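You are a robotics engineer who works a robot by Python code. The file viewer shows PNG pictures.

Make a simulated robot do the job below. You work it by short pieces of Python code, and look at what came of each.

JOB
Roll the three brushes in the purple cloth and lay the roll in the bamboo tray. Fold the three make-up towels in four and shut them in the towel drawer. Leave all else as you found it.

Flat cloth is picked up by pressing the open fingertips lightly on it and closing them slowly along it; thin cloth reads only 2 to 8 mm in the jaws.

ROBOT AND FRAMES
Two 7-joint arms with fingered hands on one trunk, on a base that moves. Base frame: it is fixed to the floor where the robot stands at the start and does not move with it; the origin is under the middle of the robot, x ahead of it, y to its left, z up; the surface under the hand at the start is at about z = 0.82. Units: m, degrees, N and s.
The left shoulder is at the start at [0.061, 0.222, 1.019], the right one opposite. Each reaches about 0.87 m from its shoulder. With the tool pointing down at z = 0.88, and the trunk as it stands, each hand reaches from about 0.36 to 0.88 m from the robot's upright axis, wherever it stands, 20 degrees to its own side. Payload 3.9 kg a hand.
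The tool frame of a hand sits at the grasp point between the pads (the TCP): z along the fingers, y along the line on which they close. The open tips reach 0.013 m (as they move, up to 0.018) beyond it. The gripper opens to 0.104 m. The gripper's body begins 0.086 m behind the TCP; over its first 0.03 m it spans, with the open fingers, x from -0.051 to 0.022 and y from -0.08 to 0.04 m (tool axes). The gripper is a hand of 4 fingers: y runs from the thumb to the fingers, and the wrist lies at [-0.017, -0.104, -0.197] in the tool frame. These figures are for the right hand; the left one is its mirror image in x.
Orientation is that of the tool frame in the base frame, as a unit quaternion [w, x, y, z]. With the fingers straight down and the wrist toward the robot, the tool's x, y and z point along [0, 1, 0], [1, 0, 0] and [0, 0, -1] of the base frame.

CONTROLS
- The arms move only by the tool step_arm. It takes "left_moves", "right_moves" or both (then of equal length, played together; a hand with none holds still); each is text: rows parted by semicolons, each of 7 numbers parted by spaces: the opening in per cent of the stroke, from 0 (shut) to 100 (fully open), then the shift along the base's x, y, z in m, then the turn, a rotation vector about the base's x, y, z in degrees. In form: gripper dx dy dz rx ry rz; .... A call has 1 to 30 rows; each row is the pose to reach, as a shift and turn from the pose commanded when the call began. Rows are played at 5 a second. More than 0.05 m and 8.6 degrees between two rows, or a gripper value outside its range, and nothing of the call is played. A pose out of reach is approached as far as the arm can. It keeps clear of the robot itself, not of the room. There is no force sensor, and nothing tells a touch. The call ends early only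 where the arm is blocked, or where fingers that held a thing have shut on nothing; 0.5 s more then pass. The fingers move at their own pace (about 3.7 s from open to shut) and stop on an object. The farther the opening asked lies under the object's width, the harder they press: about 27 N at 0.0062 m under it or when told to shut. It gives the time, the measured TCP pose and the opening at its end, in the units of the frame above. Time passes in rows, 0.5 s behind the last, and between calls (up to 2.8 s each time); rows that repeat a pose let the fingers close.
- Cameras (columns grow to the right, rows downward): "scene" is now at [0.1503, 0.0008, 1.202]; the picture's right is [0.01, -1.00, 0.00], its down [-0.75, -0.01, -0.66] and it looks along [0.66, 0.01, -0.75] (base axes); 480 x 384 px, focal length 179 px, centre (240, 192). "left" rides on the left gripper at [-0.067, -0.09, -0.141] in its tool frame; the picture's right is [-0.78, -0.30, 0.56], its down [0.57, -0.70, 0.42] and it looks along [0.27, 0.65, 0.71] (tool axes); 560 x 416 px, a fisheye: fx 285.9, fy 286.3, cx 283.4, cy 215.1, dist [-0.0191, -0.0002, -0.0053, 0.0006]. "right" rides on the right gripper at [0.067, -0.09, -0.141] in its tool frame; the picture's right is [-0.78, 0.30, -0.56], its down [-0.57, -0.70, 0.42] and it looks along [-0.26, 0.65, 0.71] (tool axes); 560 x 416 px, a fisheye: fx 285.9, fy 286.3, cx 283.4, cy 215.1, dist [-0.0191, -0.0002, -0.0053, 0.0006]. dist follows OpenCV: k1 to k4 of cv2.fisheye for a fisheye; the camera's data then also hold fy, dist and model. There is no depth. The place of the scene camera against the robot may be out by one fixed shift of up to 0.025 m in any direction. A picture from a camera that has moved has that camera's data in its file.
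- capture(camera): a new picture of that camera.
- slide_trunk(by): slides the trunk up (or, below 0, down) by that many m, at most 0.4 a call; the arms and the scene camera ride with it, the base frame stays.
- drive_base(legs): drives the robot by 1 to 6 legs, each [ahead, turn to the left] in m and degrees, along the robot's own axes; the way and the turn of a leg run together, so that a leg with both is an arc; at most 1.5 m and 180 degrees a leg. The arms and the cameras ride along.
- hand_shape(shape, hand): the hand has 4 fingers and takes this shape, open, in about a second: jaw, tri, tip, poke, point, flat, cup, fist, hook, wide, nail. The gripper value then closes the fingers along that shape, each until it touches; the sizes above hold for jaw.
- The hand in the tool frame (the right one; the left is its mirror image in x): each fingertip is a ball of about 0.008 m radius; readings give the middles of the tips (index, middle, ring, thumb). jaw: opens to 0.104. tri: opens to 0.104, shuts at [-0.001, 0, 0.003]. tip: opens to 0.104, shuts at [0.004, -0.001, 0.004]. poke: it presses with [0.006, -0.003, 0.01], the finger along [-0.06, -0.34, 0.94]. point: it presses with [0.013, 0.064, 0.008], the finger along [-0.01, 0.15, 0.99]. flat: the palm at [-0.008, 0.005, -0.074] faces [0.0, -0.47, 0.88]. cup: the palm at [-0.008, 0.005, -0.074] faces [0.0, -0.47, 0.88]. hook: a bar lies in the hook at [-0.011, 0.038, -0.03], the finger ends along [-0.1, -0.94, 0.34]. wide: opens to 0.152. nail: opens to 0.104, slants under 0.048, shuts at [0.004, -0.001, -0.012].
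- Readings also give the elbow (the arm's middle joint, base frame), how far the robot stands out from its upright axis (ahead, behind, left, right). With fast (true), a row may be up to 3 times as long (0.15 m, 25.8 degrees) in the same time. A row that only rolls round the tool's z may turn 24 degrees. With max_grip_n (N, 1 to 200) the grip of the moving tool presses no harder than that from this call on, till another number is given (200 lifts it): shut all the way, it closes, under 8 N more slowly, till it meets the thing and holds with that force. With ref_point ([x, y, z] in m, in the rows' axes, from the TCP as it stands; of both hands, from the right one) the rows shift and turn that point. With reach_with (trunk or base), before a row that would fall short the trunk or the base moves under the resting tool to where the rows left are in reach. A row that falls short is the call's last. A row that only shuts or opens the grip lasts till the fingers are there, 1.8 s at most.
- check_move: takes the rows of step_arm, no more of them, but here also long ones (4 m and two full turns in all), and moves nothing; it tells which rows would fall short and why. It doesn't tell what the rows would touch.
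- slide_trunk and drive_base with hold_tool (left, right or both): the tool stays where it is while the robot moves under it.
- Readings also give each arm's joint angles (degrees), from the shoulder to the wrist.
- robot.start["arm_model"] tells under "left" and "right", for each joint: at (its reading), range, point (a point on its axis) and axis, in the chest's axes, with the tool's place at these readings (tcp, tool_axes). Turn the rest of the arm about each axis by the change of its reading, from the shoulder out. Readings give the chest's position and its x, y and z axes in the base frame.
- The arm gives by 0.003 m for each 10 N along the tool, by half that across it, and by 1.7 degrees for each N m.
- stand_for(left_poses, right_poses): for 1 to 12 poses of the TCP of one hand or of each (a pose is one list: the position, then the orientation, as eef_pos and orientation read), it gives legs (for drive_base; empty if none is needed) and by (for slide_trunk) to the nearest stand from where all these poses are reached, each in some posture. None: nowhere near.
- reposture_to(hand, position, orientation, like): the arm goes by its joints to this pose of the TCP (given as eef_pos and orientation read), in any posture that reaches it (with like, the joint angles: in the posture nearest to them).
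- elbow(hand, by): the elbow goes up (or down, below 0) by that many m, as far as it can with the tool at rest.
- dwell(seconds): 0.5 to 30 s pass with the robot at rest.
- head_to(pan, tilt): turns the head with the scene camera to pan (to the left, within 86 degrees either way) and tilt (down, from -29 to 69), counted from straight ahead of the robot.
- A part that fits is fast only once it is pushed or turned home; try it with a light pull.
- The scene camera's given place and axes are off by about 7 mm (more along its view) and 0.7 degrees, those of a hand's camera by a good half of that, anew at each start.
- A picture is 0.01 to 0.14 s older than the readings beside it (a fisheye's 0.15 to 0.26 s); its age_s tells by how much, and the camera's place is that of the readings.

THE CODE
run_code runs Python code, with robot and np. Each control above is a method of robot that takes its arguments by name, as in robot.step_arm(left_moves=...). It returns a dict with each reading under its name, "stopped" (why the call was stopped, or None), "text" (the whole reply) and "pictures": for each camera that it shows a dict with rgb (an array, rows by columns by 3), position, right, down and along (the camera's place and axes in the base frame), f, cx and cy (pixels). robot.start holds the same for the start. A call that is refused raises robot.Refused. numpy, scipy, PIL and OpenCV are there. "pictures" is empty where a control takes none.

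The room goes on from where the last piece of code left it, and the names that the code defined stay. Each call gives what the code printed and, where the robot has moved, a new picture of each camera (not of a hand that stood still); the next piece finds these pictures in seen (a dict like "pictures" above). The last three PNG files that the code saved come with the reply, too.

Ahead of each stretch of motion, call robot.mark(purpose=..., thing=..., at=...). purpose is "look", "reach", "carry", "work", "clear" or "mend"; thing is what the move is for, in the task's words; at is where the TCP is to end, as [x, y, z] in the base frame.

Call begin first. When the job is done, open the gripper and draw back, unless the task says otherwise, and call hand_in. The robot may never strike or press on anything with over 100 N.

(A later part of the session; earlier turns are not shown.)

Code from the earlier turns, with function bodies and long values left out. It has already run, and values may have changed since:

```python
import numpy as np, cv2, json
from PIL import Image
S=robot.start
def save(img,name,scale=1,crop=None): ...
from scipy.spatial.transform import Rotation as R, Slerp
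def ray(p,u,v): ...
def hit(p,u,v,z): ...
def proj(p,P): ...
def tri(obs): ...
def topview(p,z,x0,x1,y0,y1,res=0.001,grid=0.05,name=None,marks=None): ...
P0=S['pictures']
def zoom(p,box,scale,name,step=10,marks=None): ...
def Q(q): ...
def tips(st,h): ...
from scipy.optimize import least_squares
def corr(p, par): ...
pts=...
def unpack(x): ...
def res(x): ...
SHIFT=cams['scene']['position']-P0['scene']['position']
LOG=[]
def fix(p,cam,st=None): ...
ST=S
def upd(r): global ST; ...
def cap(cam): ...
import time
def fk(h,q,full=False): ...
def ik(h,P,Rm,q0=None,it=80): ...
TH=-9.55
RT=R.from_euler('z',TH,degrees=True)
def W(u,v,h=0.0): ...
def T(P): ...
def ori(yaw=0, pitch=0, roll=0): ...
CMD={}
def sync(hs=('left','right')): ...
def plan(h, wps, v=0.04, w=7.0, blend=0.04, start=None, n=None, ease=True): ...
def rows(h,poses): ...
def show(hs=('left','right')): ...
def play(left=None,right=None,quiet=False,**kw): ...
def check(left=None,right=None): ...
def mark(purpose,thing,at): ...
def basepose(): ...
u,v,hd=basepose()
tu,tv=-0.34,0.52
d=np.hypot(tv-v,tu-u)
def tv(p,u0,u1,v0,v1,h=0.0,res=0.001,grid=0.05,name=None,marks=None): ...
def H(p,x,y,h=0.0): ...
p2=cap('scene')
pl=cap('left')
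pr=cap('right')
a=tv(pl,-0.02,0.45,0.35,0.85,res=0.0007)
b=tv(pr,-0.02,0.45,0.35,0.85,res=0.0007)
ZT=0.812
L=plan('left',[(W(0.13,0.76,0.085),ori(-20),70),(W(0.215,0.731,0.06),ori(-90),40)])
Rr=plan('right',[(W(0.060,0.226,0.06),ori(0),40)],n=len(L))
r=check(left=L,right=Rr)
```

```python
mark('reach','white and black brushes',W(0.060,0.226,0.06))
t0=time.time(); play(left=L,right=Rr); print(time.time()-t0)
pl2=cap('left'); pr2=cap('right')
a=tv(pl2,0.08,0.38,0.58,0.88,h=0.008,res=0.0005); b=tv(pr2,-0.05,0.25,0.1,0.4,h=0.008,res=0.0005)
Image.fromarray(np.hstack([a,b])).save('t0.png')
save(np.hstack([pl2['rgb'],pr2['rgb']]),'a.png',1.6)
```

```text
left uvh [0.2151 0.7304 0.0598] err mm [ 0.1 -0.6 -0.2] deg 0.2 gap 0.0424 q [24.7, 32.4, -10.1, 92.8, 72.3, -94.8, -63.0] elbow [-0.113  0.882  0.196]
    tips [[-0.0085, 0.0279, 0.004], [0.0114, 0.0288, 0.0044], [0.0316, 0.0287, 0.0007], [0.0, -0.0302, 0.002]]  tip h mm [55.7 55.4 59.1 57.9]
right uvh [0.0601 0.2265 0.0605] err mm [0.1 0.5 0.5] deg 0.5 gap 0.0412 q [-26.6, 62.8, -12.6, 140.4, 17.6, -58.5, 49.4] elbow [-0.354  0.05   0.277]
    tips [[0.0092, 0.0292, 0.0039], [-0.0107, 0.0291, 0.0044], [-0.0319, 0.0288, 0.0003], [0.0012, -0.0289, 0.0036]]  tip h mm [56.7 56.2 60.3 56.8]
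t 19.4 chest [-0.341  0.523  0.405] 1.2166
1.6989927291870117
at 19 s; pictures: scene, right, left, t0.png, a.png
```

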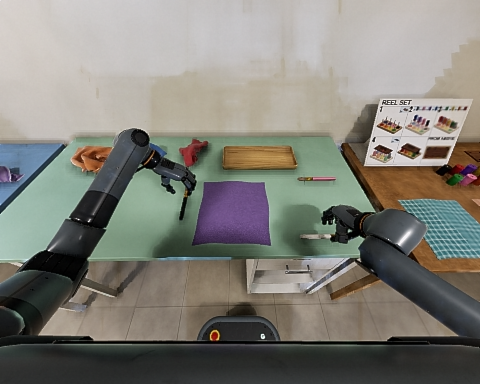

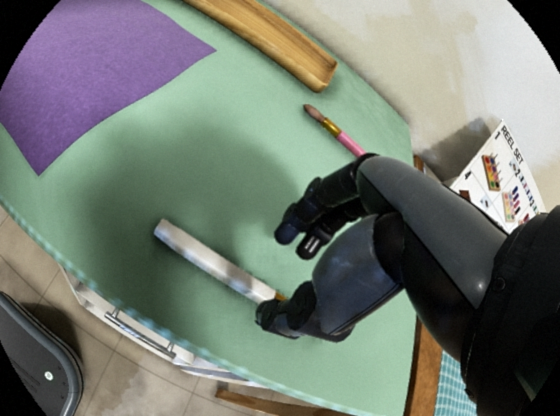

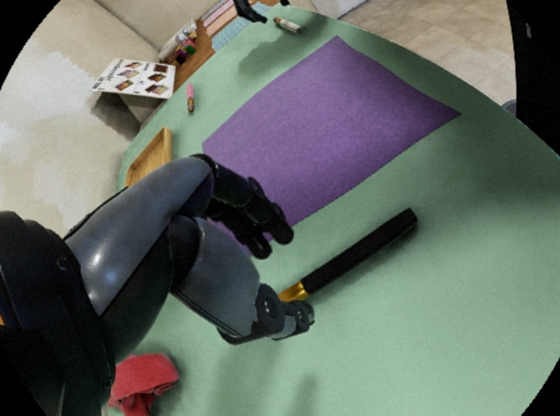

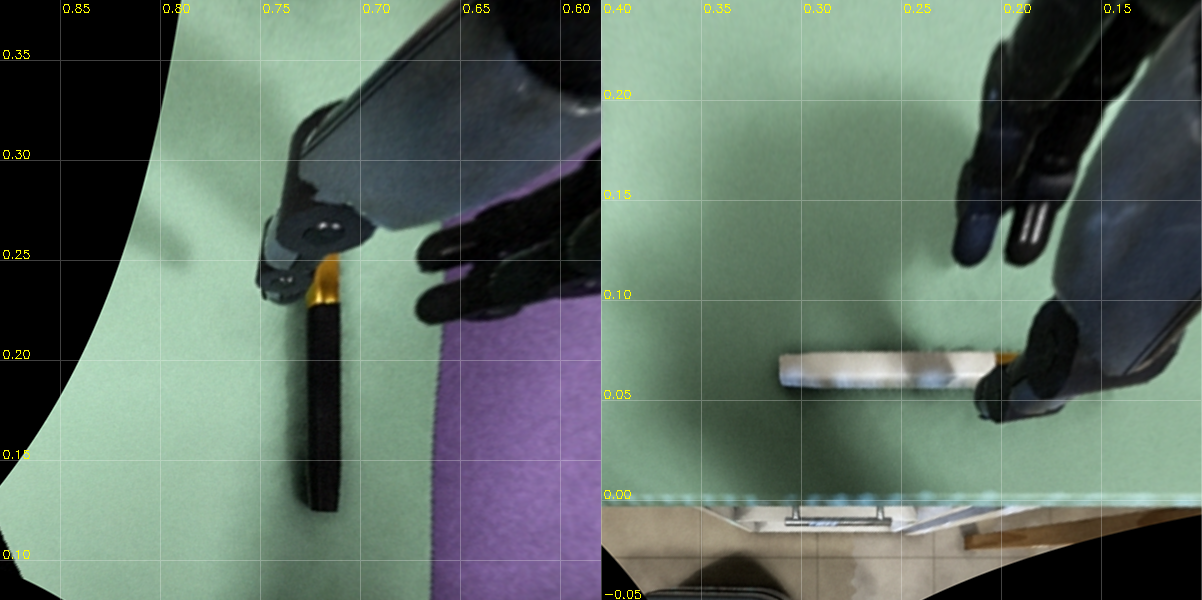

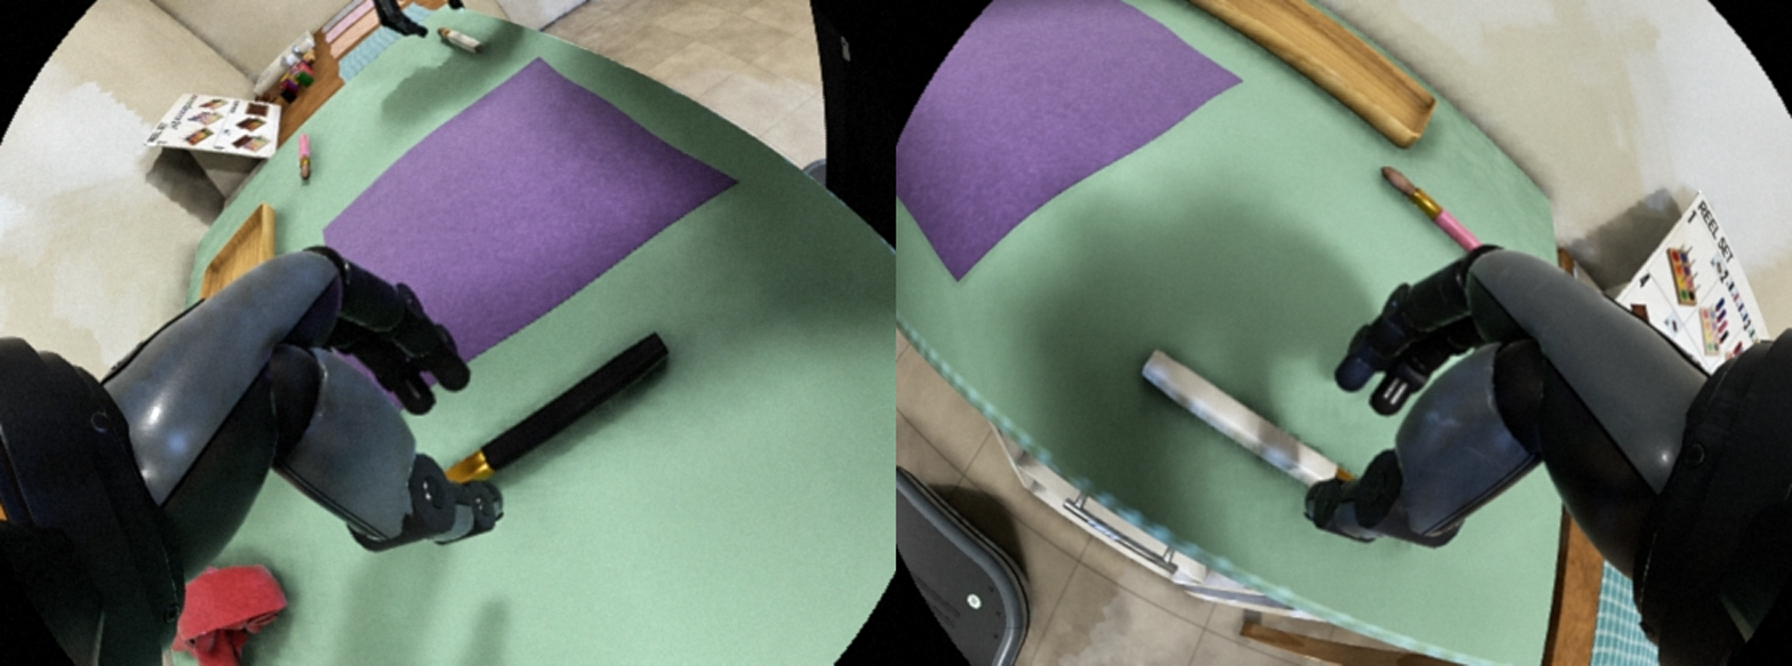

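```python
IM={'s0':('scene',P0['scene'],S),'r0':('right',P0['right'],S),'l0':('left',P0['left'],S),'s1':LOG[0],'s2':LOG[1],'l1':LOG[2],'r1':LOG[3],'l2':LOG[4],'r2':LOG[5]}
OBS={
'FL':{'s0':(134,124.3),'s1':(268.3,147.7),'s2':(203.7,182),'l1':(283,102),'r1':(64,165)},
'FR':{'s0':(195.7,130.8),'s1':(319,171.2),'s2':(264.6,182),'r0':(116,29),'l1':(415,11),'r1':(184,259),'l2':(202,144.5),'r2':(216.5,50.5)},
'NL':{'s0':(79.5,171.3),'s1':(218.5,169.8),'s2':(192.2,244.8),'l1':(393,267),'l2':(461,114)},
'NR':{'s0':(160.7,183),'s1':(269.8,205.5),'s2':(271,245.5),'l2':(337,36),'r2':(39,175.5)},
'be':{'s0':(85,148.5),'s1':(227.5,154.7),'l1':(292,217),'l2':(413,214)},
'bf':{'l1':(261.5,154),'l2':(304,288),'r1':(9,175)},
'we':{'s0':(196.5,178.5),'s1':(304.3,218.3),'s2':(300.3,236.3),'r2':(159.5,227)},
'wh':{'s0':(231.7,183.7),'r0':(4.5,253),'s1':(341.5,241.5),'r2':(274,296)},
'pt':{'s0':(233,131.3),'r0':(186,78),'s2':(297.3,179),'r1':(263,297),'r2':(304,105),'s1':(360.5,186.5)},
'pf':{'s0':(249.7,132.6),'r0':(222,110),'r2':(338.5,134)},
}
def patches(items,name,half=10,sc=8,cols=8):
    T_=[]
    for lab,img,(u,v) in items:
        M=np.array([[sc,0,-(u-half)*sc],[0,sc,-(v-half)*sc]],float)
        im=cv2.warpAffine(np.ascontiguousarray(img),M,(2*half*sc,2*half*sc),flags=cv2.INTER_CUBIC)
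        c=half*sc; cv2.circle(im,(c,c),3,(255,255,0),1); cv2.putText(im,lab,(2,12),0,0.45,(255,0,0),1); T_.append(im)
    while len(T_)%cols: T_.append(np.zeros_like(T_[0]))
    Image.fromarray(np.vstack([np.hstack(T_[i:i+cols]) for i in range(0,len(T_),cols)])).save(name)
patches([(n+' '+k,IM[k][1]['rgb'],uv) for n,o in OBS.items() for k,uv in o.items()],'a.png')
```

```text
at 19 s; pictures: a.png
```

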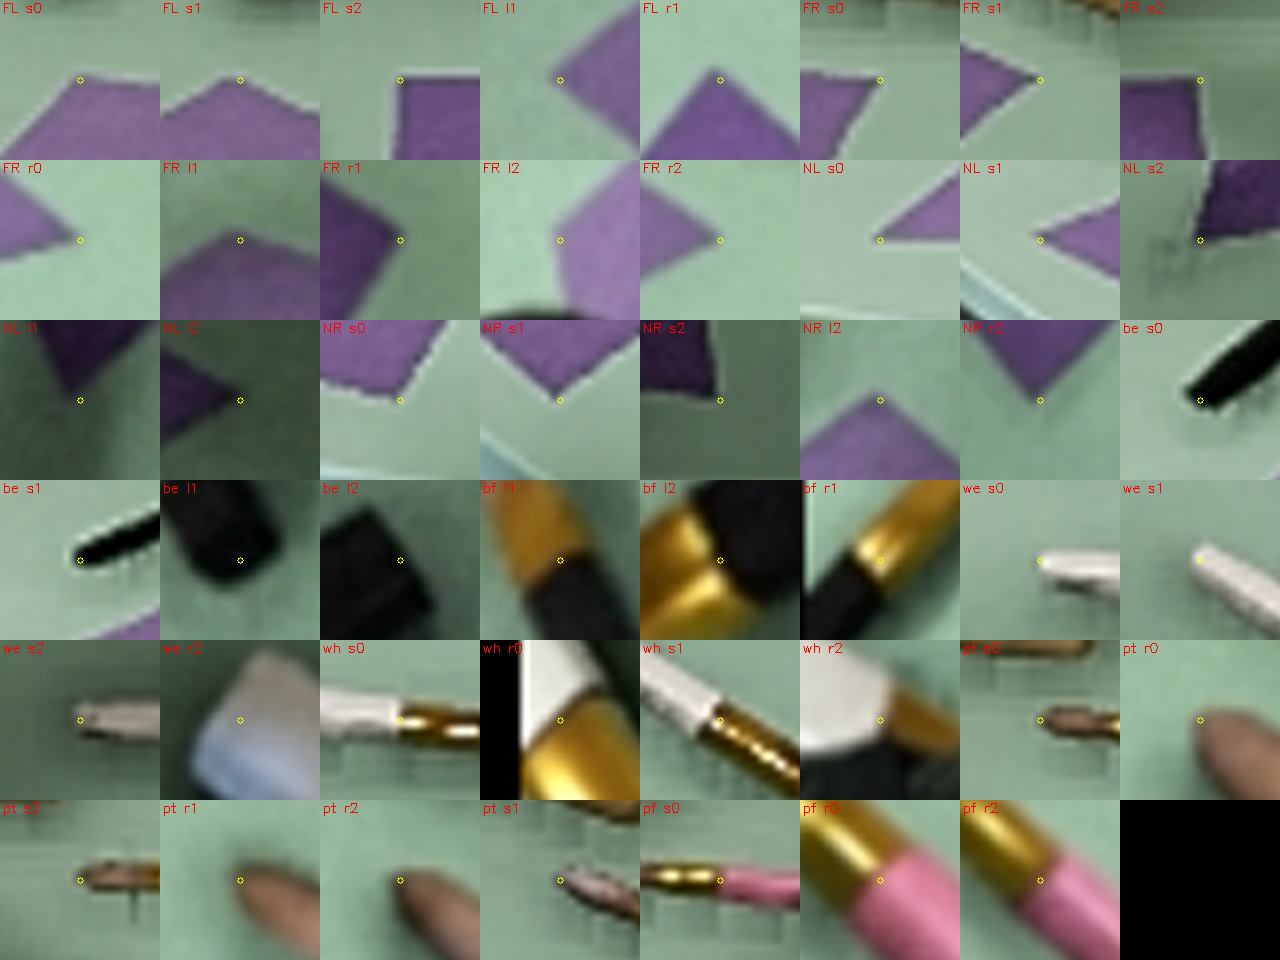

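```python
def adj(n,k,du,dv): OBS[n][k]=(OBS[n][k][0]+du,OBS[n][k][1]+dv)
for a in [('FL','s0',0,-.5),('FL','s1',-.5,-.5),('FL','s2',-.3,-.5),('FL','l1',-1.5,-.3),('FL','r1',-.5,-1.7),('FR','s0',.3,-.3),('FR','s1',0,-.3),('FR','s2',0,-.4),('FR','r0',0,-.3),('FR','l1',-1,-1.2),('FR','r1',.7,-1),('FR','l2',-1,-.3),('FR','r2',0,-.3),('NL','s0',-.5,0),('NL','s1',-.5,-.2),('NL','s2',-.5,0),('NL','l1',-1,0),('NL','l2',0,-.8),('NR','s0',0,-.2),('NR','s1',-.5,0),('NR','s2',-.3,-.2),('NR','l2',-.5,-1.4),('NR','r2',-.6,.3),('be','l1',-.5,-1),('be','l2',-.5,0),('we','r2',-1,-1),('bf','l1',0,2),('pt','r1',0,-.5),('pf','r2',1,1)]: adj(*a)
OBS['wh'].pop('r2')
for n in ('pe','wt','wf','tr1','tr2','d1','d2','h1','h2','cb','dl','dr'):
    OBS[n]={{'scene':'s0','right':'r0','left':'l0'}[c]:(u,v) for c,u,v in pts[n][0]}
OBS['d1']['s1']=(285.5,264); OBS['d2']['s1']=(307.5,284.5); OBS['d1']['s2']=(287,266.3); OBS['d2']['s2']=(308,266.3)
HZ={'FL':.0015,'FR':.0015,'NL':.0015,'NR':.0015,'be':.008,'bf':.009,'we':.008,'wh':.009,'pt':.008,'pf':.009,'pe':.008,'wt':.008,'wf':.009}
KN=[('s0','right',0,285,135,'r0'),('s0','right',3,297,160,'r0'),('s0','left',0,178.5,221,'l0'),
 ('r0','right',0,294,201.5,None),('r0','right',1,316,219,None),('r0','right',3,250,361,None),('l0','left',0,273,201,None),('l0','left',1,251,219,None),('l0','left',3,318,361,None)]
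def BA(verbose=True):
    names=list(OBS); hk=[k for k in IM if IM[k][0]!='scene']
    def un(x):
        sh=x[0:3]; sc=x[3:9]; cal={'right':x[9:15],'left':x[15:21]}; zt=x[21]
        po={k:x[22+6*i:28+6*i] for i,k in enumerate(hk)}; X=x[22+6*len(hk):].reshape(-1,3)
        C={};C0={}
        for k,(cam,p,st) in IM.items():
            if cam=='scene':
                q=corr(p,sc); q['position']=q['position']+np.array(st['chest axes']).T@sh
            else:
                q=corr(p,cal[cam]); C0[k]=dict(q); Rr=R.from_rotvec(np.radians(po[k][3:])); e=np.array(st[cam+'_eef_pos'])
                q['position']=e+Rr.apply(q['position']-e)+po[k][:3]
                for a in ('right','down','along'): q[a]=Rr.apply(q[a])
            C[k]=q
        return sh,sc,cal,zt,po,X,C,C0
    def rs(x):
        sh,sc,cal,zt,po,X,C,C0=un(x); r=[]
        for n,P in zip(names,X):
            for k,uv in OBS[n].items(): r+=list((proj(C[k],P)-uv)/((0.4 if k[0]=='s' else 0.6)*(1 if n[0] in 'FN' else 2)))
            if n in HZ: r.append((P[2]-zt-HZ[n])/0.001)
            if n=='cb': r.append(P[2]/0.004)
        for k,h,i,u,v,pk in KN:
            P=tips(IM[k][2],h)[i]
            r+=list((proj(C[k],P+po[pk][:3])-[u,v])/0.8) if pk else list((proj(C0[k],P)-[u,v])/2)
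        r+=list(sh/0.013)+list(sc[:3]/[.004,.004,.007])+list(sc[3:]/.45)
        for c in cal.values(): r+=list(c[:3]/.0025)+list(c[3:]/.25)
        for p in po.values(): r+=list(p[:3]/.0025)+list(p[3:]/.3)
        return np.array(r)
    X0=[tri([(fix(IM[k][1],IM[k][0],IM[k][2]),*uv) for k,uv in OBS[n].items()])[0] for n in names]
    x0=np.concatenate([SHIFT,np.zeros(18),[ZT],np.zeros(6*len(hk))]+X0)
    s=least_squares(rs,x0,loss='soft_l1',f_scale=2)
    out=un(s.x); sh,sc,cal,zt,po,X,C,C0=out
    if verbose:
        print('cost',s.cost,len(s.fun)-len(x0)); print(sh,sc,cal,zt)
        for k in po: print(k,RT.inv().apply(po[k][:3])*1000,po[k][3:])
        for n,P in zip(names,X): print(n,T(P))
    return out
out=BA()
```

```text
cost 28.972807862090136 113
[-0.0103 -0.0014 -0.0148] [ 0.0016  0.0034 -0.003  -0.626   0.063  -0.4046] {'right': array([-0.0002, -0.0006, -0.0009,  0.1961, -0.0732, -0.2345]), 'left': array([-0.0011, -0.0024, -0.0031, -0.0844, -0.1176,  0.1665])} 0.8191750252192784
r0 [-1.5056 -1.4516 -1.8502] [-0.0077 -0.1345  0.1462]
l0 [ 1.2691 -1.2523  1.5843] [ 0.0511  0.0129 -0.0041]
l1 [ 2.1334 -1.9865  0.958 ] [-0.0258 -0.0219 -0.1778]
r1 [-1.2432  0.1963 -1.0924] [-0.0224  0.0887  0.0921]
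l2 [3.1201 3.4134 1.3895] [ 0.0636 -0.298   0.3307]
r2 [-2.5858  1.5848 -0.5385] [-0.0072  0.0018  0.1097]
FL [0.3158 0.6671 0.0084]
FR [0.313  0.4065 0.0085]
NL [0.0324 0.6721 0.0081]
NR [0.0304 0.4113 0.009 ]
be [0.128  0.725  0.0151]
bf [0.2294 0.7261 0.0164]
we [0.0577 0.3109 0.0154]
wh [0.0585 0.2107 0.0164]
pt [0.3252 0.2627 0.0149]
pf [0.324  0.1978 0.0164]
pe [0.3263 0.0968 0.0152]
wt [0.0578 0.1444 0.0153]
wf [0.0578 0.1803 0.0161]
tr1 [0.374  0.2488 0.0379]
tr2 [0.5357 0.2562 0.0302]
d1 [ 0.0328  0.3126 -0.2105]
d2 [ 0.0329  0.2224 -0.2088]
h1 [ 0.0142  0.3256 -0.2268]
h2 [ 0.0088  0.2086 -0.2173]
cb [ 0.0349  0.4539 -0.8119]
dl [ 0.035   0.4375 -0.2849]
dr [ 0.0416  0.0949 -0.2898]
at 19 s; pictures: none, as the robot has not moved
```

```python
ZT=0.819
BAo={'sh':out[0],'sc':out[1],'cal':out[2]}
def fix(p,cam,st=None):
    st=st or ST
    if cam!='scene': return corr(p,BAo['cal'][cam])
    q=corr(p,BAo['sc']); q['position']=q['position']+np.array(st['chest axes']).T@BAo['sh']; return q
mark('reach','white and black brushes',W(0.0606,0.226,0.0125))
L=plan('left',[(W(0.208,0.7225,0.03),None,36),(W(0.208,0.7225,0.0125),None,32,0.01)],v=0.02)
Rr=plan('right',[(W(0.0606,0.226,0.03),None,36),(W(0.0606,0.226,0.0125),None,32,0.01)],v=0.02)
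play(left=L,right=Rr)
def grip(hs,g,n=1,**kw):
    return play(**{h:[(CMD[h][0],CMD[h][1],g)]*n for h in hs},**kw)
grip(('left','right'),0,2,max_grip_n=10)
```

```text
left uvh [0.2085 0.7228 0.0128] err mm [0.5 0.3 0.3] deg 0.3 gap 0.0311 q [22.3, 30.8, -12.5, 90.8, 70.0, -90.7, -65.7] elbow [-0.123  0.876  0.178]
    tips [[-0.0083, 0.0242, 0.0035], [0.0113, 0.0236, 0.0036], [0.0323, 0.025, 0.0001], [0.0007, -0.025, 0.003]]  tip h mm [ 9.3  9.2 12.8  9.8]
right uvh [0.0615 0.2264 0.0161] err mm [0.9 0.4 3.6] deg 0.4 gap 0.0325 q [-25.5, 59.5, -17.7, 134.9, 12.6, -54.2, 48.5] elbow [-0.356  0.06   0.254]
    tips [[0.0095, 0.024, 0.0036], [-0.0107, 0.0239, 0.0042], [-0.0319, 0.0257, -0.0001], [0.0005, -0.023, 0.0015]]  tip h mm [12.6 12.  16.3 14.5]
t 20.9 chest [-0.341  0.524  0.398] 1.2167
left uvh [0.2079 0.7223 0.0131] err mm [-0.1 -0.2  0.6] deg 0.3 gap 0.0069 q [22.3, 30.8, -12.5, 90.9, 70.0, -90.7, -65.6] elbow [-0.123  0.876  0.178]
    tips [[-0.0083, 0.0098, 0.0054], [0.011, 0.0096, 0.0032], [0.0304, 0.0064, 0.0016], [-0.0001, -0.0166, 0.0034]]  tip h mm [ 7.7  9.9 11.6  9.7]
right uvh [0.0604 0.2269 0.0163] err mm [-0.2  0.9  3.8] deg 0.2 gap 0.0088 q [-25.5, 59.6, -17.7, 135.1, 12.9, -54.4, 48.5] elbow [-0.356  0.059  0.254]
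    tips [[0.0079, 0.0097, 0.004], [-0.0117, 0.0098, 0.0027], [-0.0306, 0.0093, 0.0012], [0.0001, -0.0169, 0.0031]]  tip h mm [12.3 13.6 15.1 13.2]
t 22.8 chest [-0.342  0.524  0.397] 1.2165
at 23 s; pictures: scene, right, left
```

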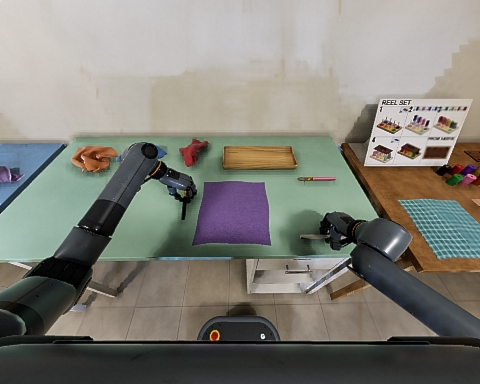

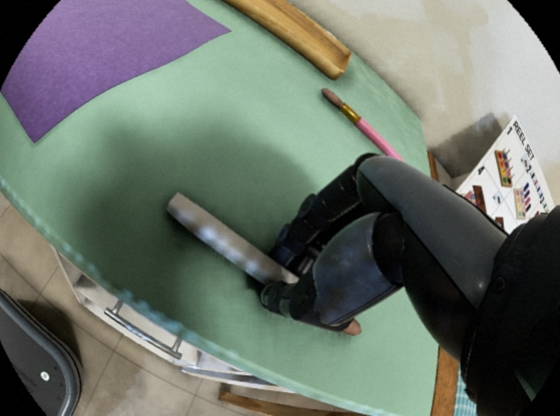

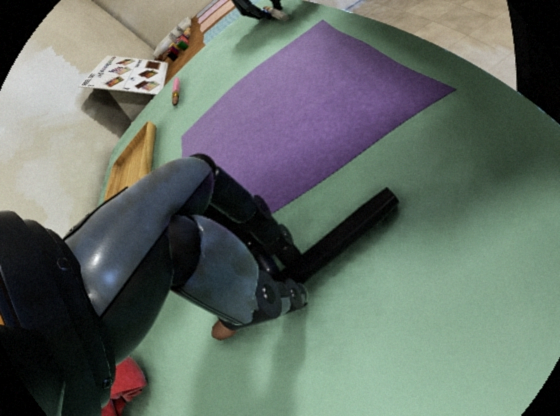

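```python
mark('carry','black brush',W(0.2445,0.54,0.017))
L=plan('left',[(W(0.208,0.7225,0.045),None,0,0.015),(W(0.2445,0.56,0.06),ori(0),0),(W(0.2445,0.54,0.035),None,0,0.02)])
Rr=plan('right',[(W(0.0606,0.226,0.045),None,0,0.015),(W(0.15,0.29,0.075),ori(0,12),0)],n=len(L))
check(left=L,right=Rr); play(left=L,right=Rr)
pl3=cap('left'); pr3=cap('right')
a=tv(pl3,0.1,0.4,0.38,0.7,h=0.030,res=0.0005); b=tv(pr3,0.1,0.4,0.38,0.7,h=0.030,res=0.0005)
Image.fromarray(np.hstack([a,b])).save('t0.png')
```

```text
check: every row is in reach
left fingertips at the last pose, as now bent (base frame): [[0.722, 0.307, 0.849], [0.726, 0.326, 0.851], [0.726, 0.345, 0.853], [0.697, 0.319, 0.851]]
right fingertips at the last pose, as now bent (base frame): [[0.59, 0.093, 0.892], [0.587, 0.074, 0.893], [0.582, 0.056, 0.895], [0.563, 0.089, 0.888]]
left uvh [0.2449 0.5388 0.0355] err mm [ 0.4 -1.2  0.5] deg 0.2 gap 0.0065 q [24.7, 11.6, -40.8, 95.3, -2.7, -80.2, 49.8] elbow [-0.119  0.771  0.146]
    tips [[-0.0083, 0.0098, 0.0054], [0.0115, 0.0091, 0.0026], [0.0304, 0.0064, 0.0016], [-0.0001, -0.0166, 0.0034]]  tip h mm [30.1 32.9 33.9 32.1]
right uvh [0.1496 0.2902 0.0748] err mm [-0.4  0.2 -0.2] deg 0.3 gap 0.0084 q [-6.4, 50.6, -27.5, 132.0, 2.4, -61.8, 52.9] elbow [-0.281  0.085  0.202]
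    tips [[0.0079, 0.0097, 0.004], [-0.0117, 0.0098, 0.0027], [-0.0306, 0.0093, 0.0012], [0.0001, -0.0169, 0.0031]]  tip h mm [72.8 74.2 75.6 68.3]
t 27.0 chest [-0.341  0.523  0.397] 1.2163
at 27 s; pictures: scene, right, left, t0.png
```

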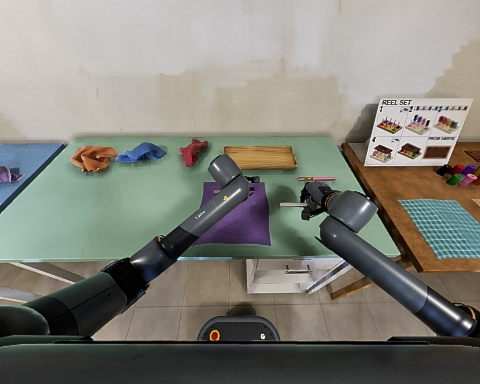

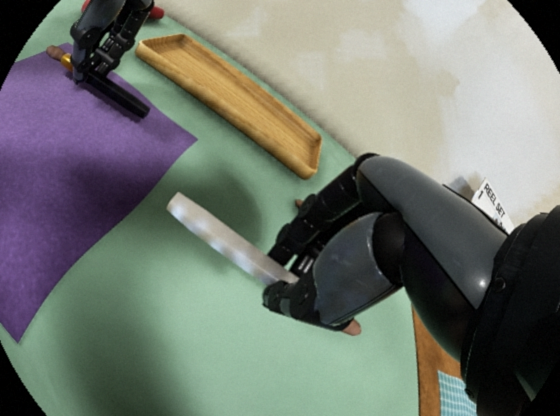

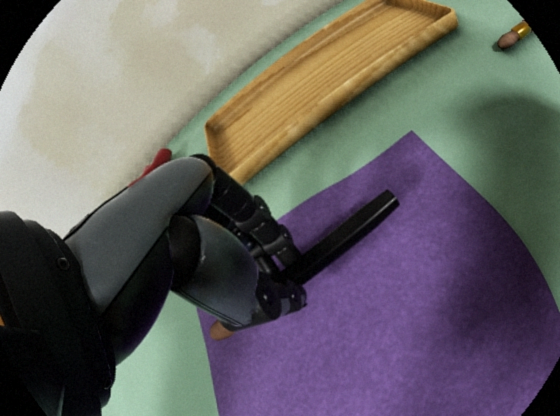

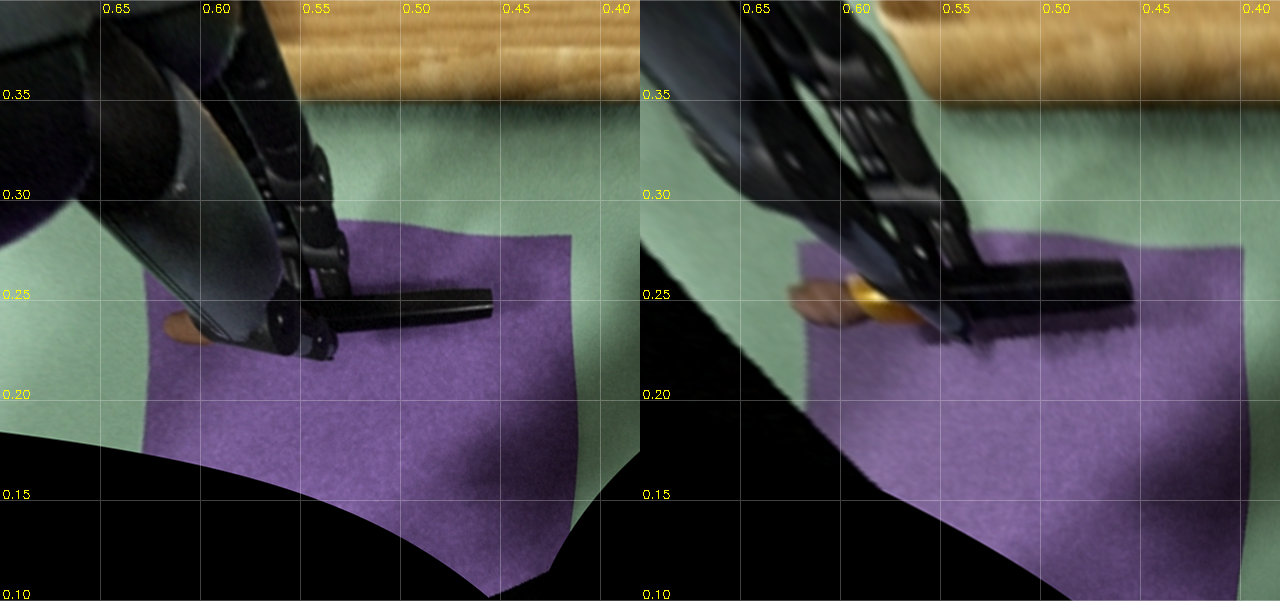

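```python
def intool(p,h,x,y,z=0.004,st=None):
    st=st or ST; Rr_=Q(st[h+'_orientation']); o=Rr_.inv().apply(p['position']-np.array(st[h+'_eef_pos'])); d=Rr_.inv().apply(ray(p,x,y))
    return o+d*(z-o[2])/d[2]
print('white in tool',intool(pr3,'right',173,200),intool(pr3,'right',358,332))
L=plan('left',[(W(0.2435,0.542,0.0175),ori(-4),0,0.008)])
play(left=L)
mark('clear','black brush',W(0.24,0.78,0.08))
grip(('left',),27,1)
L=plan('left',[(W(0.2435,0.542,0.05),None,35,0.02),(W(0.25,0.76,0.08),ori(-10),35)])
play(left=L)
pl4=cap('left'); pr4=cap('right')
a=tv(pl4,0.1,0.4,0.38,0.7,h=0.010,res=0.0005); b=tv(pr4,0.1,0.4,0.38,0.7,h=0.010,res=0.0005)
Image.fromarray(np.hstack([a,b])).save('t0.png')
```

```text
white in tool [ 0.0817 -0.0007  0.004 ] [-0.0763 -0.0077  0.004 ]
left uvh [0.2442 0.5411 0.0179] err mm [ 0.7 -0.9  0.4] deg 0.1 gap 0.0065 q [23.5, 13.0, -41.3, 94.5, -1.0, -76.0, 47.0] elbow [-0.124  0.779  0.144]
    tips [[-0.0083, 0.0098, 0.0054], [0.0115, 0.0091, 0.0026], [0.0304, 0.0064, 0.0016], [-0.0001, -0.0166, 0.0034]]  tip h mm [12.5 15.3 16.3 14.5]
t 28.0 chest [-0.341  0.523  0.397] 1.2163
left uvh [0.2433 0.5411 0.0176] err mm [-0.2 -0.9  0.1] deg 0.1 gap 0.0275 q [23.4, 13.0, -41.4, 94.7, -1.1, -76.0, 47.0] elbow [-0.124  0.779  0.144]
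    tips [[-0.0083, 0.0222, 0.004], [0.0106, 0.0204, 0.0037], [0.0309, 0.0218, -0.0004], [0.0004, -0.0227, 0.0031]]  tip h mm [13.6 13.9 18.  14.5]
t 29.4 chest [-0.341  0.523  0.397] 1.2163
left uvh [0.2501 0.7596 0.0801] err mm [ 0.1 -0.4  0.1] deg 0.3 gap 0.0355 q [13.5, 34.9, -16.5, 111.1, 26.6, -74.8, 21.1] elbow [-0.167  0.898  0.17 ]
    tips [[-0.0092, 0.0257, 0.0039], [0.0113, 0.0258, 0.004], [0.0316, 0.0263, -0.0006], [-0.0006, -0.0271, 0.0032]]  tip h mm [76.3 76.2 80.7 76.8]
t 31.5 chest [-0.341  0.524  0.398] 1.2167
at 32 s; pictures: scene, left, t0.png
```

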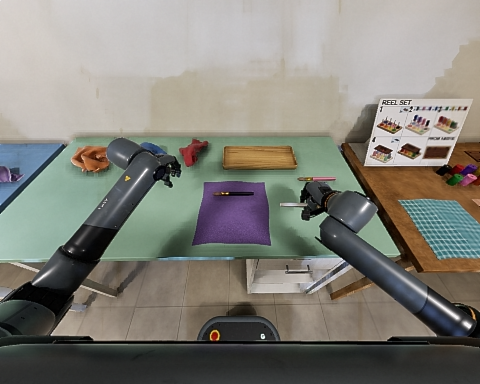

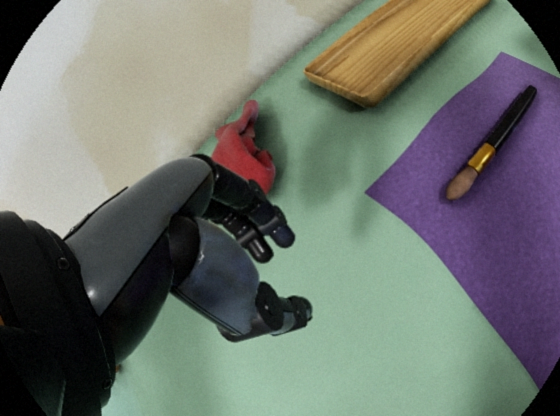

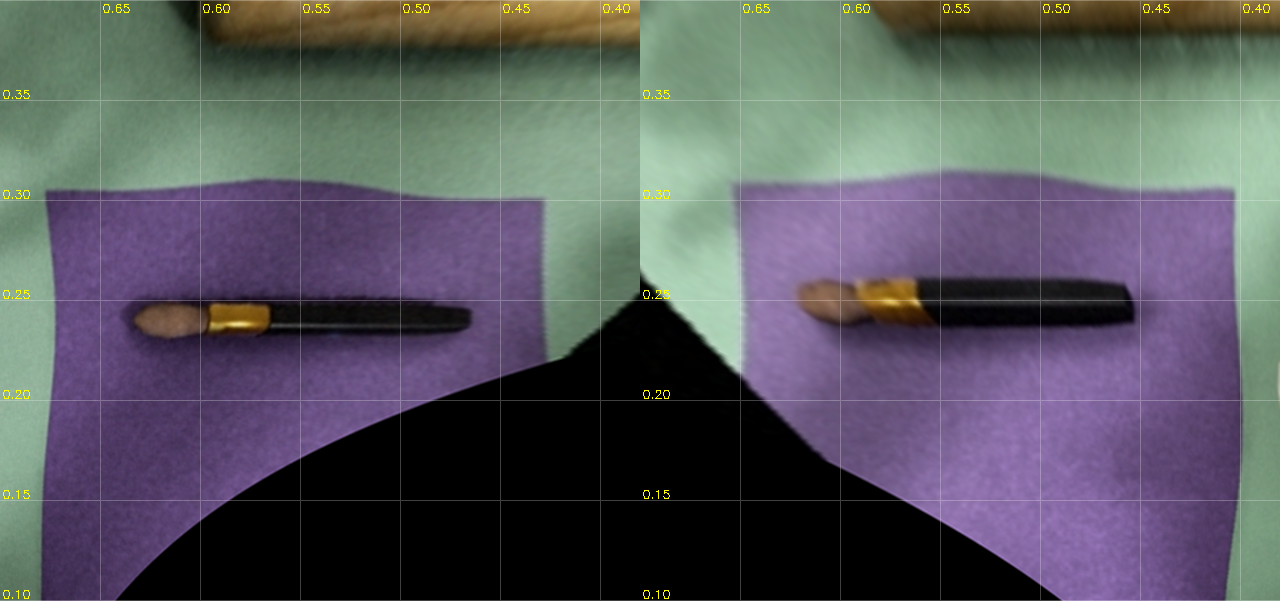

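```python
def at(P,rot,ptool): return np.asarray(P)-rot.apply(ptool)
rw=ori(2.5,22); bt=np.array([0.002,-0.004,0.004])
tg=at(W(0.2285,0.541,0.023),rw,bt)
mark('carry','white brush',tg)
Rr=plan('right',[(tg+[0,-0.02,0.035],rw,0),(tg,None,0,0.012)])
check(right=Rr); play(right=Rr)
pl4=cap('left'); pr4=cap('right')
a=tv(pl4,0.1,0.4,0.38,0.7,h=0.010,res=0.0005); b=tv(pr4,0.1,0.4,0.38,0.7,h=0.010,res=0.0005)
Image.fromarray(np.hstack([a,b])).save('t0.png')
save(np.hstack([pl4['rgb'],pr4['rgb']]),'a.png',1.6)
```

```text
check: every row is in reach
right fingertips at the last pose, as now bent (base frame): [[0.711, 0.325, 0.848], [0.709, 0.307, 0.848], [0.705, 0.288, 0.85], [0.685, 0.321, 0.838]]
right uvh [0.2305 0.5396 0.0283] err mm [-0.3  0.5  0.1] deg 0.3 gap 0.0073 q [19.2, 15.5, -54.8, 95.2, -28.8, -63.1, 69.0] elbow [-0.158  0.25   0.134]
    tips [[0.0079, 0.0101, 0.0042], [-0.0108, 0.0092, 0.0038], [-0.0306, 0.0093, 0.0012], [-0.0001, -0.0153, 0.0032]]  tip h mm [28.2 28.2 30.5 19.6]
t 34.2 chest [-0.341  0.524  0.398] 1.2166
at 34 s; pictures: scene, right, t0.png, a.png
```

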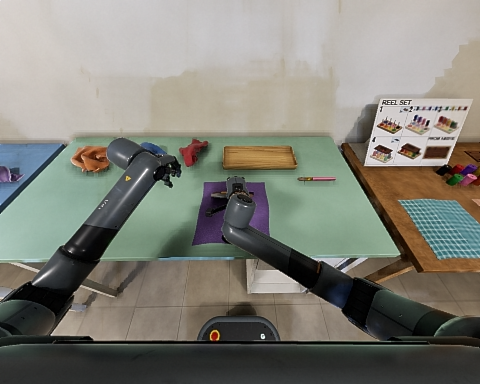

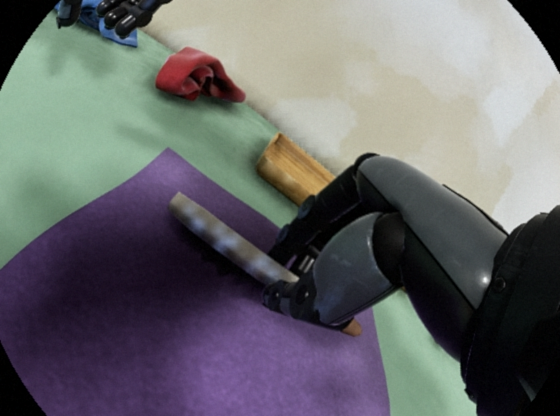

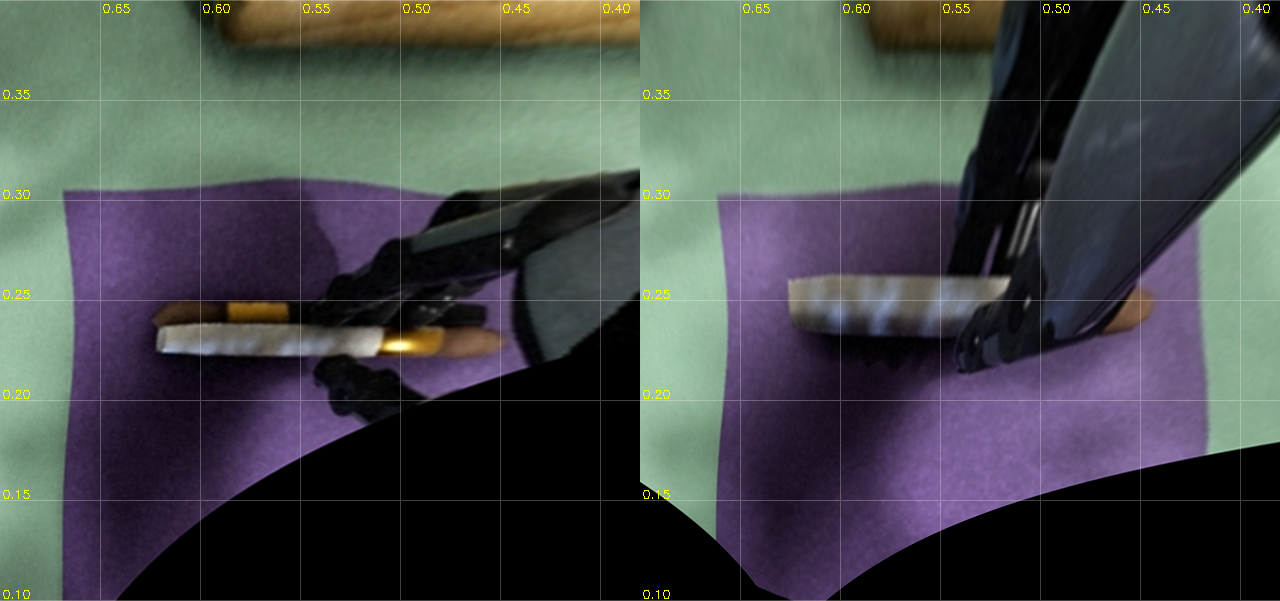

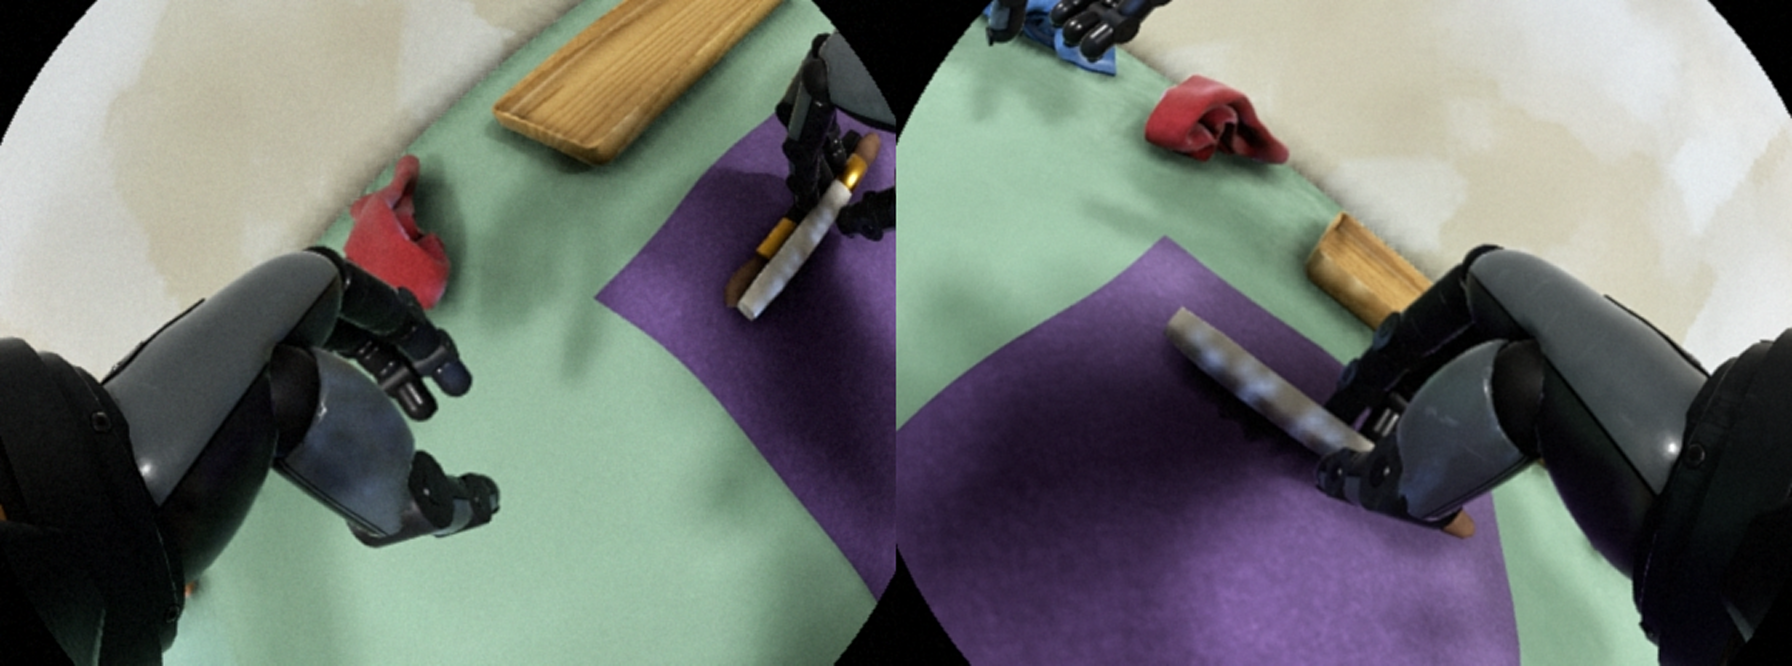

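```python
p,r_,g=CMD['right']; du=RT.apply([1,0,0]); dv=RT.apply([0,1,0]); dz=np.array([0,0,1.])
p=p-0.003*du-0.001*dz
play(right=[(p,r_,0),(p,r_,0),(p,r_,14),(p+0.001*dz,r_,20),(p+0.002*dz,r_,25)],quiet=True)
mark('reach','pink brush',W(0.328,0.180,0.05))
Rr=plan('right',[(p+0.04*dz,r_,32,0.02),(W(0.328,0.180,0.06),ori(0),36)])
play(right=Rr)
pl4=cap('left'); pr4=cap('right')
a=tv(pl4,0.1,0.4,0.38,0.7,h=0.010,res=0.0005); b=tv(pr4,0.15,0.45,0.05,0.65,h=0.010,res=0.0005)
Image.fromarray(np.hstack([a,b])).save('t0.png')
```

```text
right uvh [0.3271 0.1802 0.0603] err mm [-0.9  0.2  0.3] deg 0.1 gap 0.0349 q [28.0, 46.7, -26.2, 87.1, 38.0, -60.5, 26.2] elbow [-0.123  0.109  0.232]
    tips [[0.0091, 0.0262, 0.0046], [-0.0115, 0.0267, 0.0037], [-0.0314, 0.0262, -0.0004], [0.0007, -0.0267, 0.0029]]  tip h mm [55.7 56.6 60.7 57.4]
t 39.3 chest [-0.341  0.523  0.397] 1.2162
at 39 s; pictures: scene, right, t0.png
```

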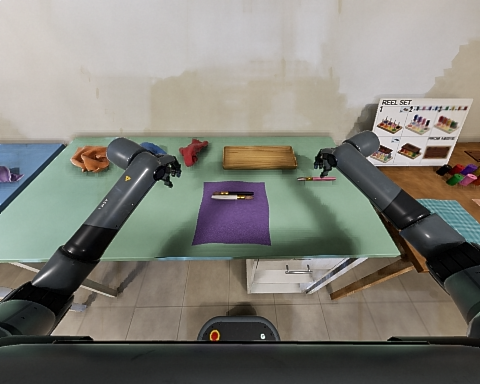

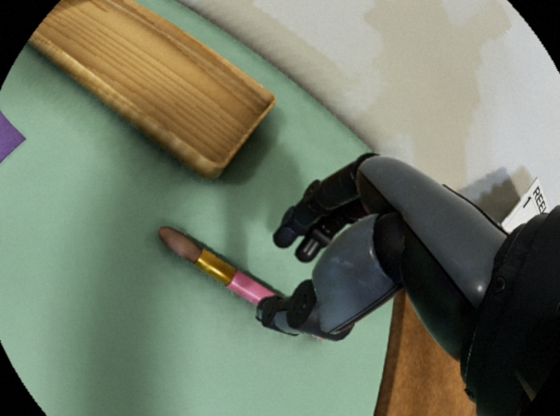

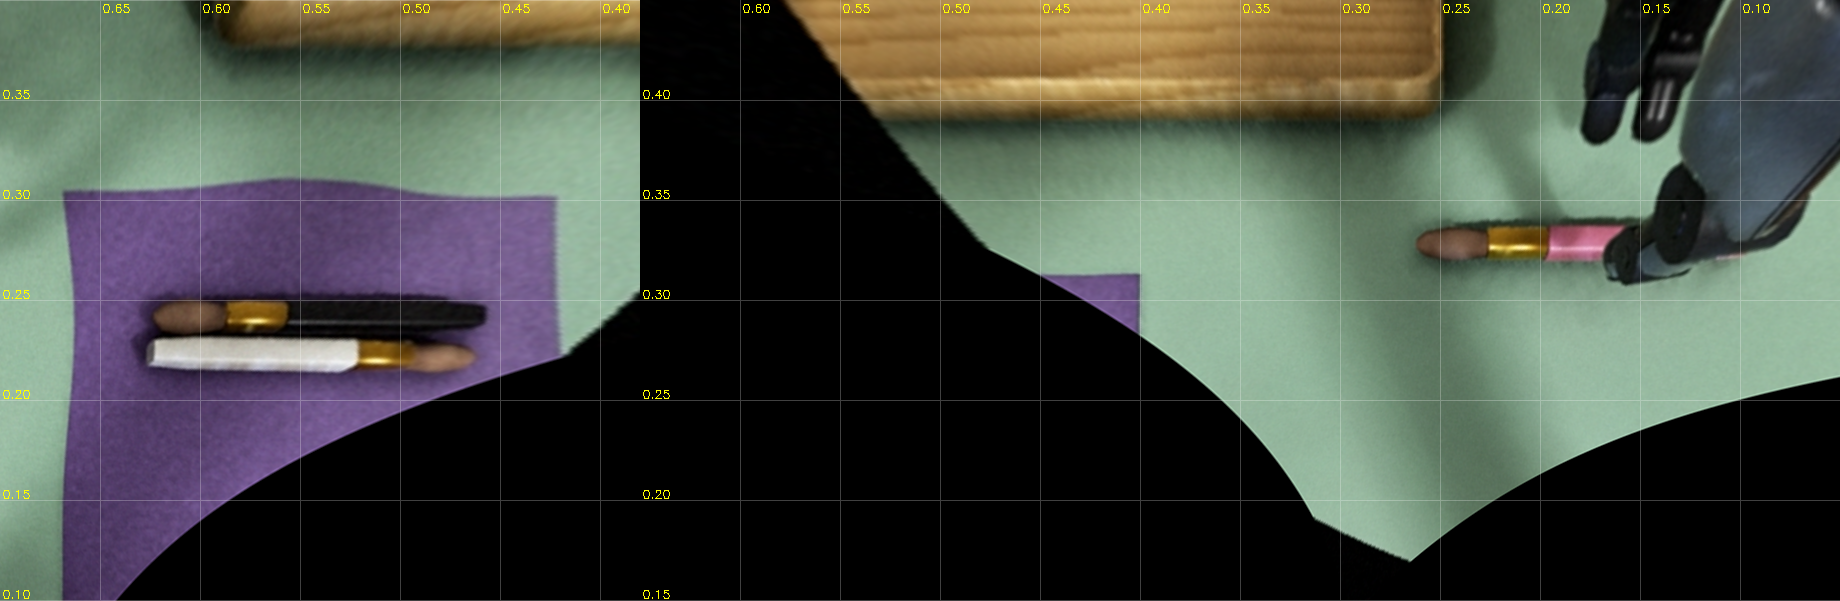

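```python
mark('reach','pink brush',W(0.331,0.179,0.015))
play(right=plan('right',[(W(0.331,0.179,0.03),None,34),(W(0.331,0.179,0.015),None,30,0.01)],v=0.02))
grip(('right',),0,2,max_grip_n=10)
pr4=cap('right')
save(pr4['rgb'],'a.png',2)
```

```text
right uvh [0.3311 0.1795 0.0191] err mm [0.1 0.5 4.1] deg 0.4 gap 0.0311 q [27.4, 43.6, -28.1, 81.4, 35.7, -54.8, 25.3] elbow [-0.123  0.12   0.221]
    tips [[0.0093, 0.023, 0.0037], [-0.0111, 0.0244, 0.0037], [-0.0318, 0.0235, 0.0002], [0.0, -0.0249, 0.0033]]  tip h mm [15.6 15.6 19.1 15.6]
t 40.8 chest [-0.342  0.524  0.397] 1.2163
right uvh [0.3298 0.18   0.0192] err mm [-1.2  1.   4.2] deg 0.1 gap 0.0067 q [27.6, 43.6, -28.2, 81.3, 36.0, -55.3, 25.2] elbow [-0.122  0.12   0.221]
    tips [[0.0079, 0.009, 0.004], [-0.0114, 0.0091, 0.0037], [-0.0304, 0.0066, 0.0], [0.0001, -0.0172, 0.0031]]  tip h mm [15.2 15.5 19.2 16.1]
t 42.7 chest [-0.342  0.524  0.397] 1.2162
at 43 s; pictures: scene, right, a.png
```

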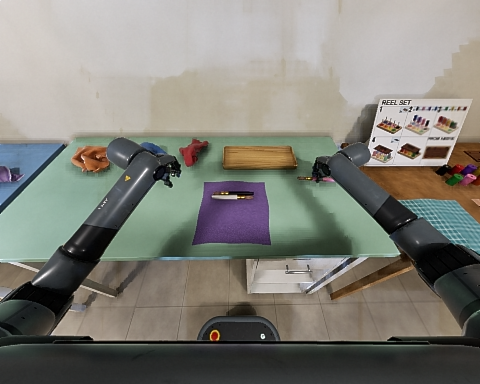

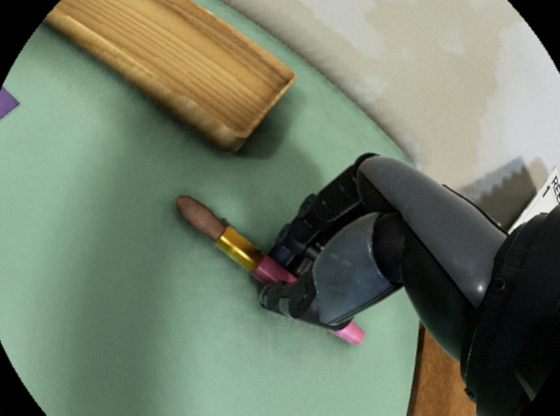

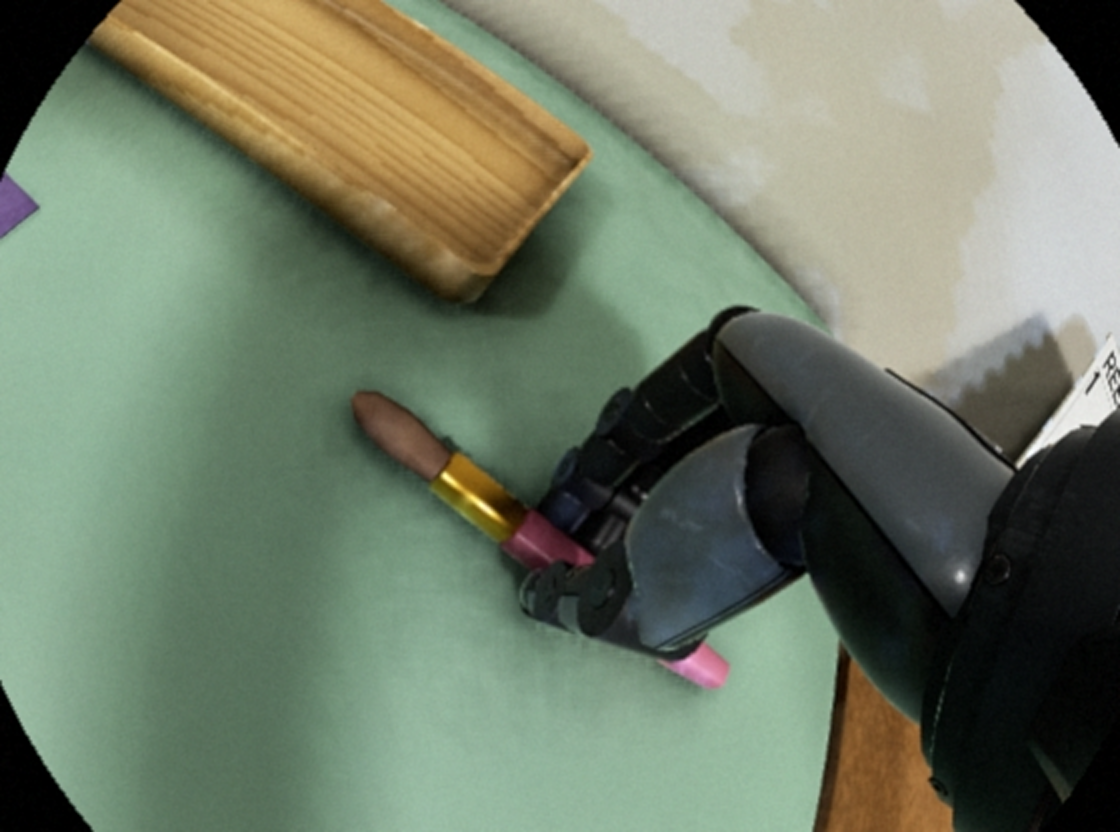

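```python
a_,b_=intool(pr4,'right',178,199,0.006),intool(pr4,'right',361,338,0.006); print(a_,b_)
sk=np.degrees(np.arctan2(a_[1]-b_[1],a_[0]-b_[0])); print(sk)
rw=ori(sk,22); bt=np.array([(a_[0]+b_[0])/2,-0.004,0.005])
tg=at(W(0.2065,0.543,0.0215),rw,bt)
mark('carry','pink brush',tg)
Rr=plan('right',[(W(0.325,0.181,0.05),None,0,0.015),(tg+[0,-0.03,0.04],rw,0),(tg,None,0,0.012)])
check(right=Rr); play(right=Rr)
pl4=cap('left'); pr4=cap('right')
a=tv(pl4,0.1,0.4,0.38,0.7,h=0.010,res=0.0005); b=tv(pr4,0.1,0.4,0.38,0.7,h=0.0215,res=0.0005)
Image.fromarray(np.hstack([a,b])).save('t0.png')
```

```text
[0.0798 0.0037 0.006 ] [-0.0834 -0.0092  0.006 ]
4.506709443099624
check: every row is in reach
right fingertips at the last pose, as now bent (base frame): [[0.689, 0.335, 0.847], [0.687, 0.316, 0.847], [0.682, 0.298, 0.849], [0.664, 0.33, 0.838]]
right uvh [0.208  0.5457 0.0279] err mm [-0.2  0.7  0.3] deg 0.3 gap 0.0067 q [15.6, 15.4, -55.3, 98.5, -31.0, -62.8, 66.9] elbow [-0.176  0.249  0.128]
    tips [[0.0084, 0.0103, 0.004], [-0.0114, 0.0091, 0.0037], [-0.0304, 0.0066, 0.0], [0.0001, -0.0172, 0.0031]]  tip h mm [28.1 27.9 30.4 18.5]
t 46.7 chest [-0.341  0.524  0.398] 1.2168
at 47 s; pictures: scene, right, t0.png
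```

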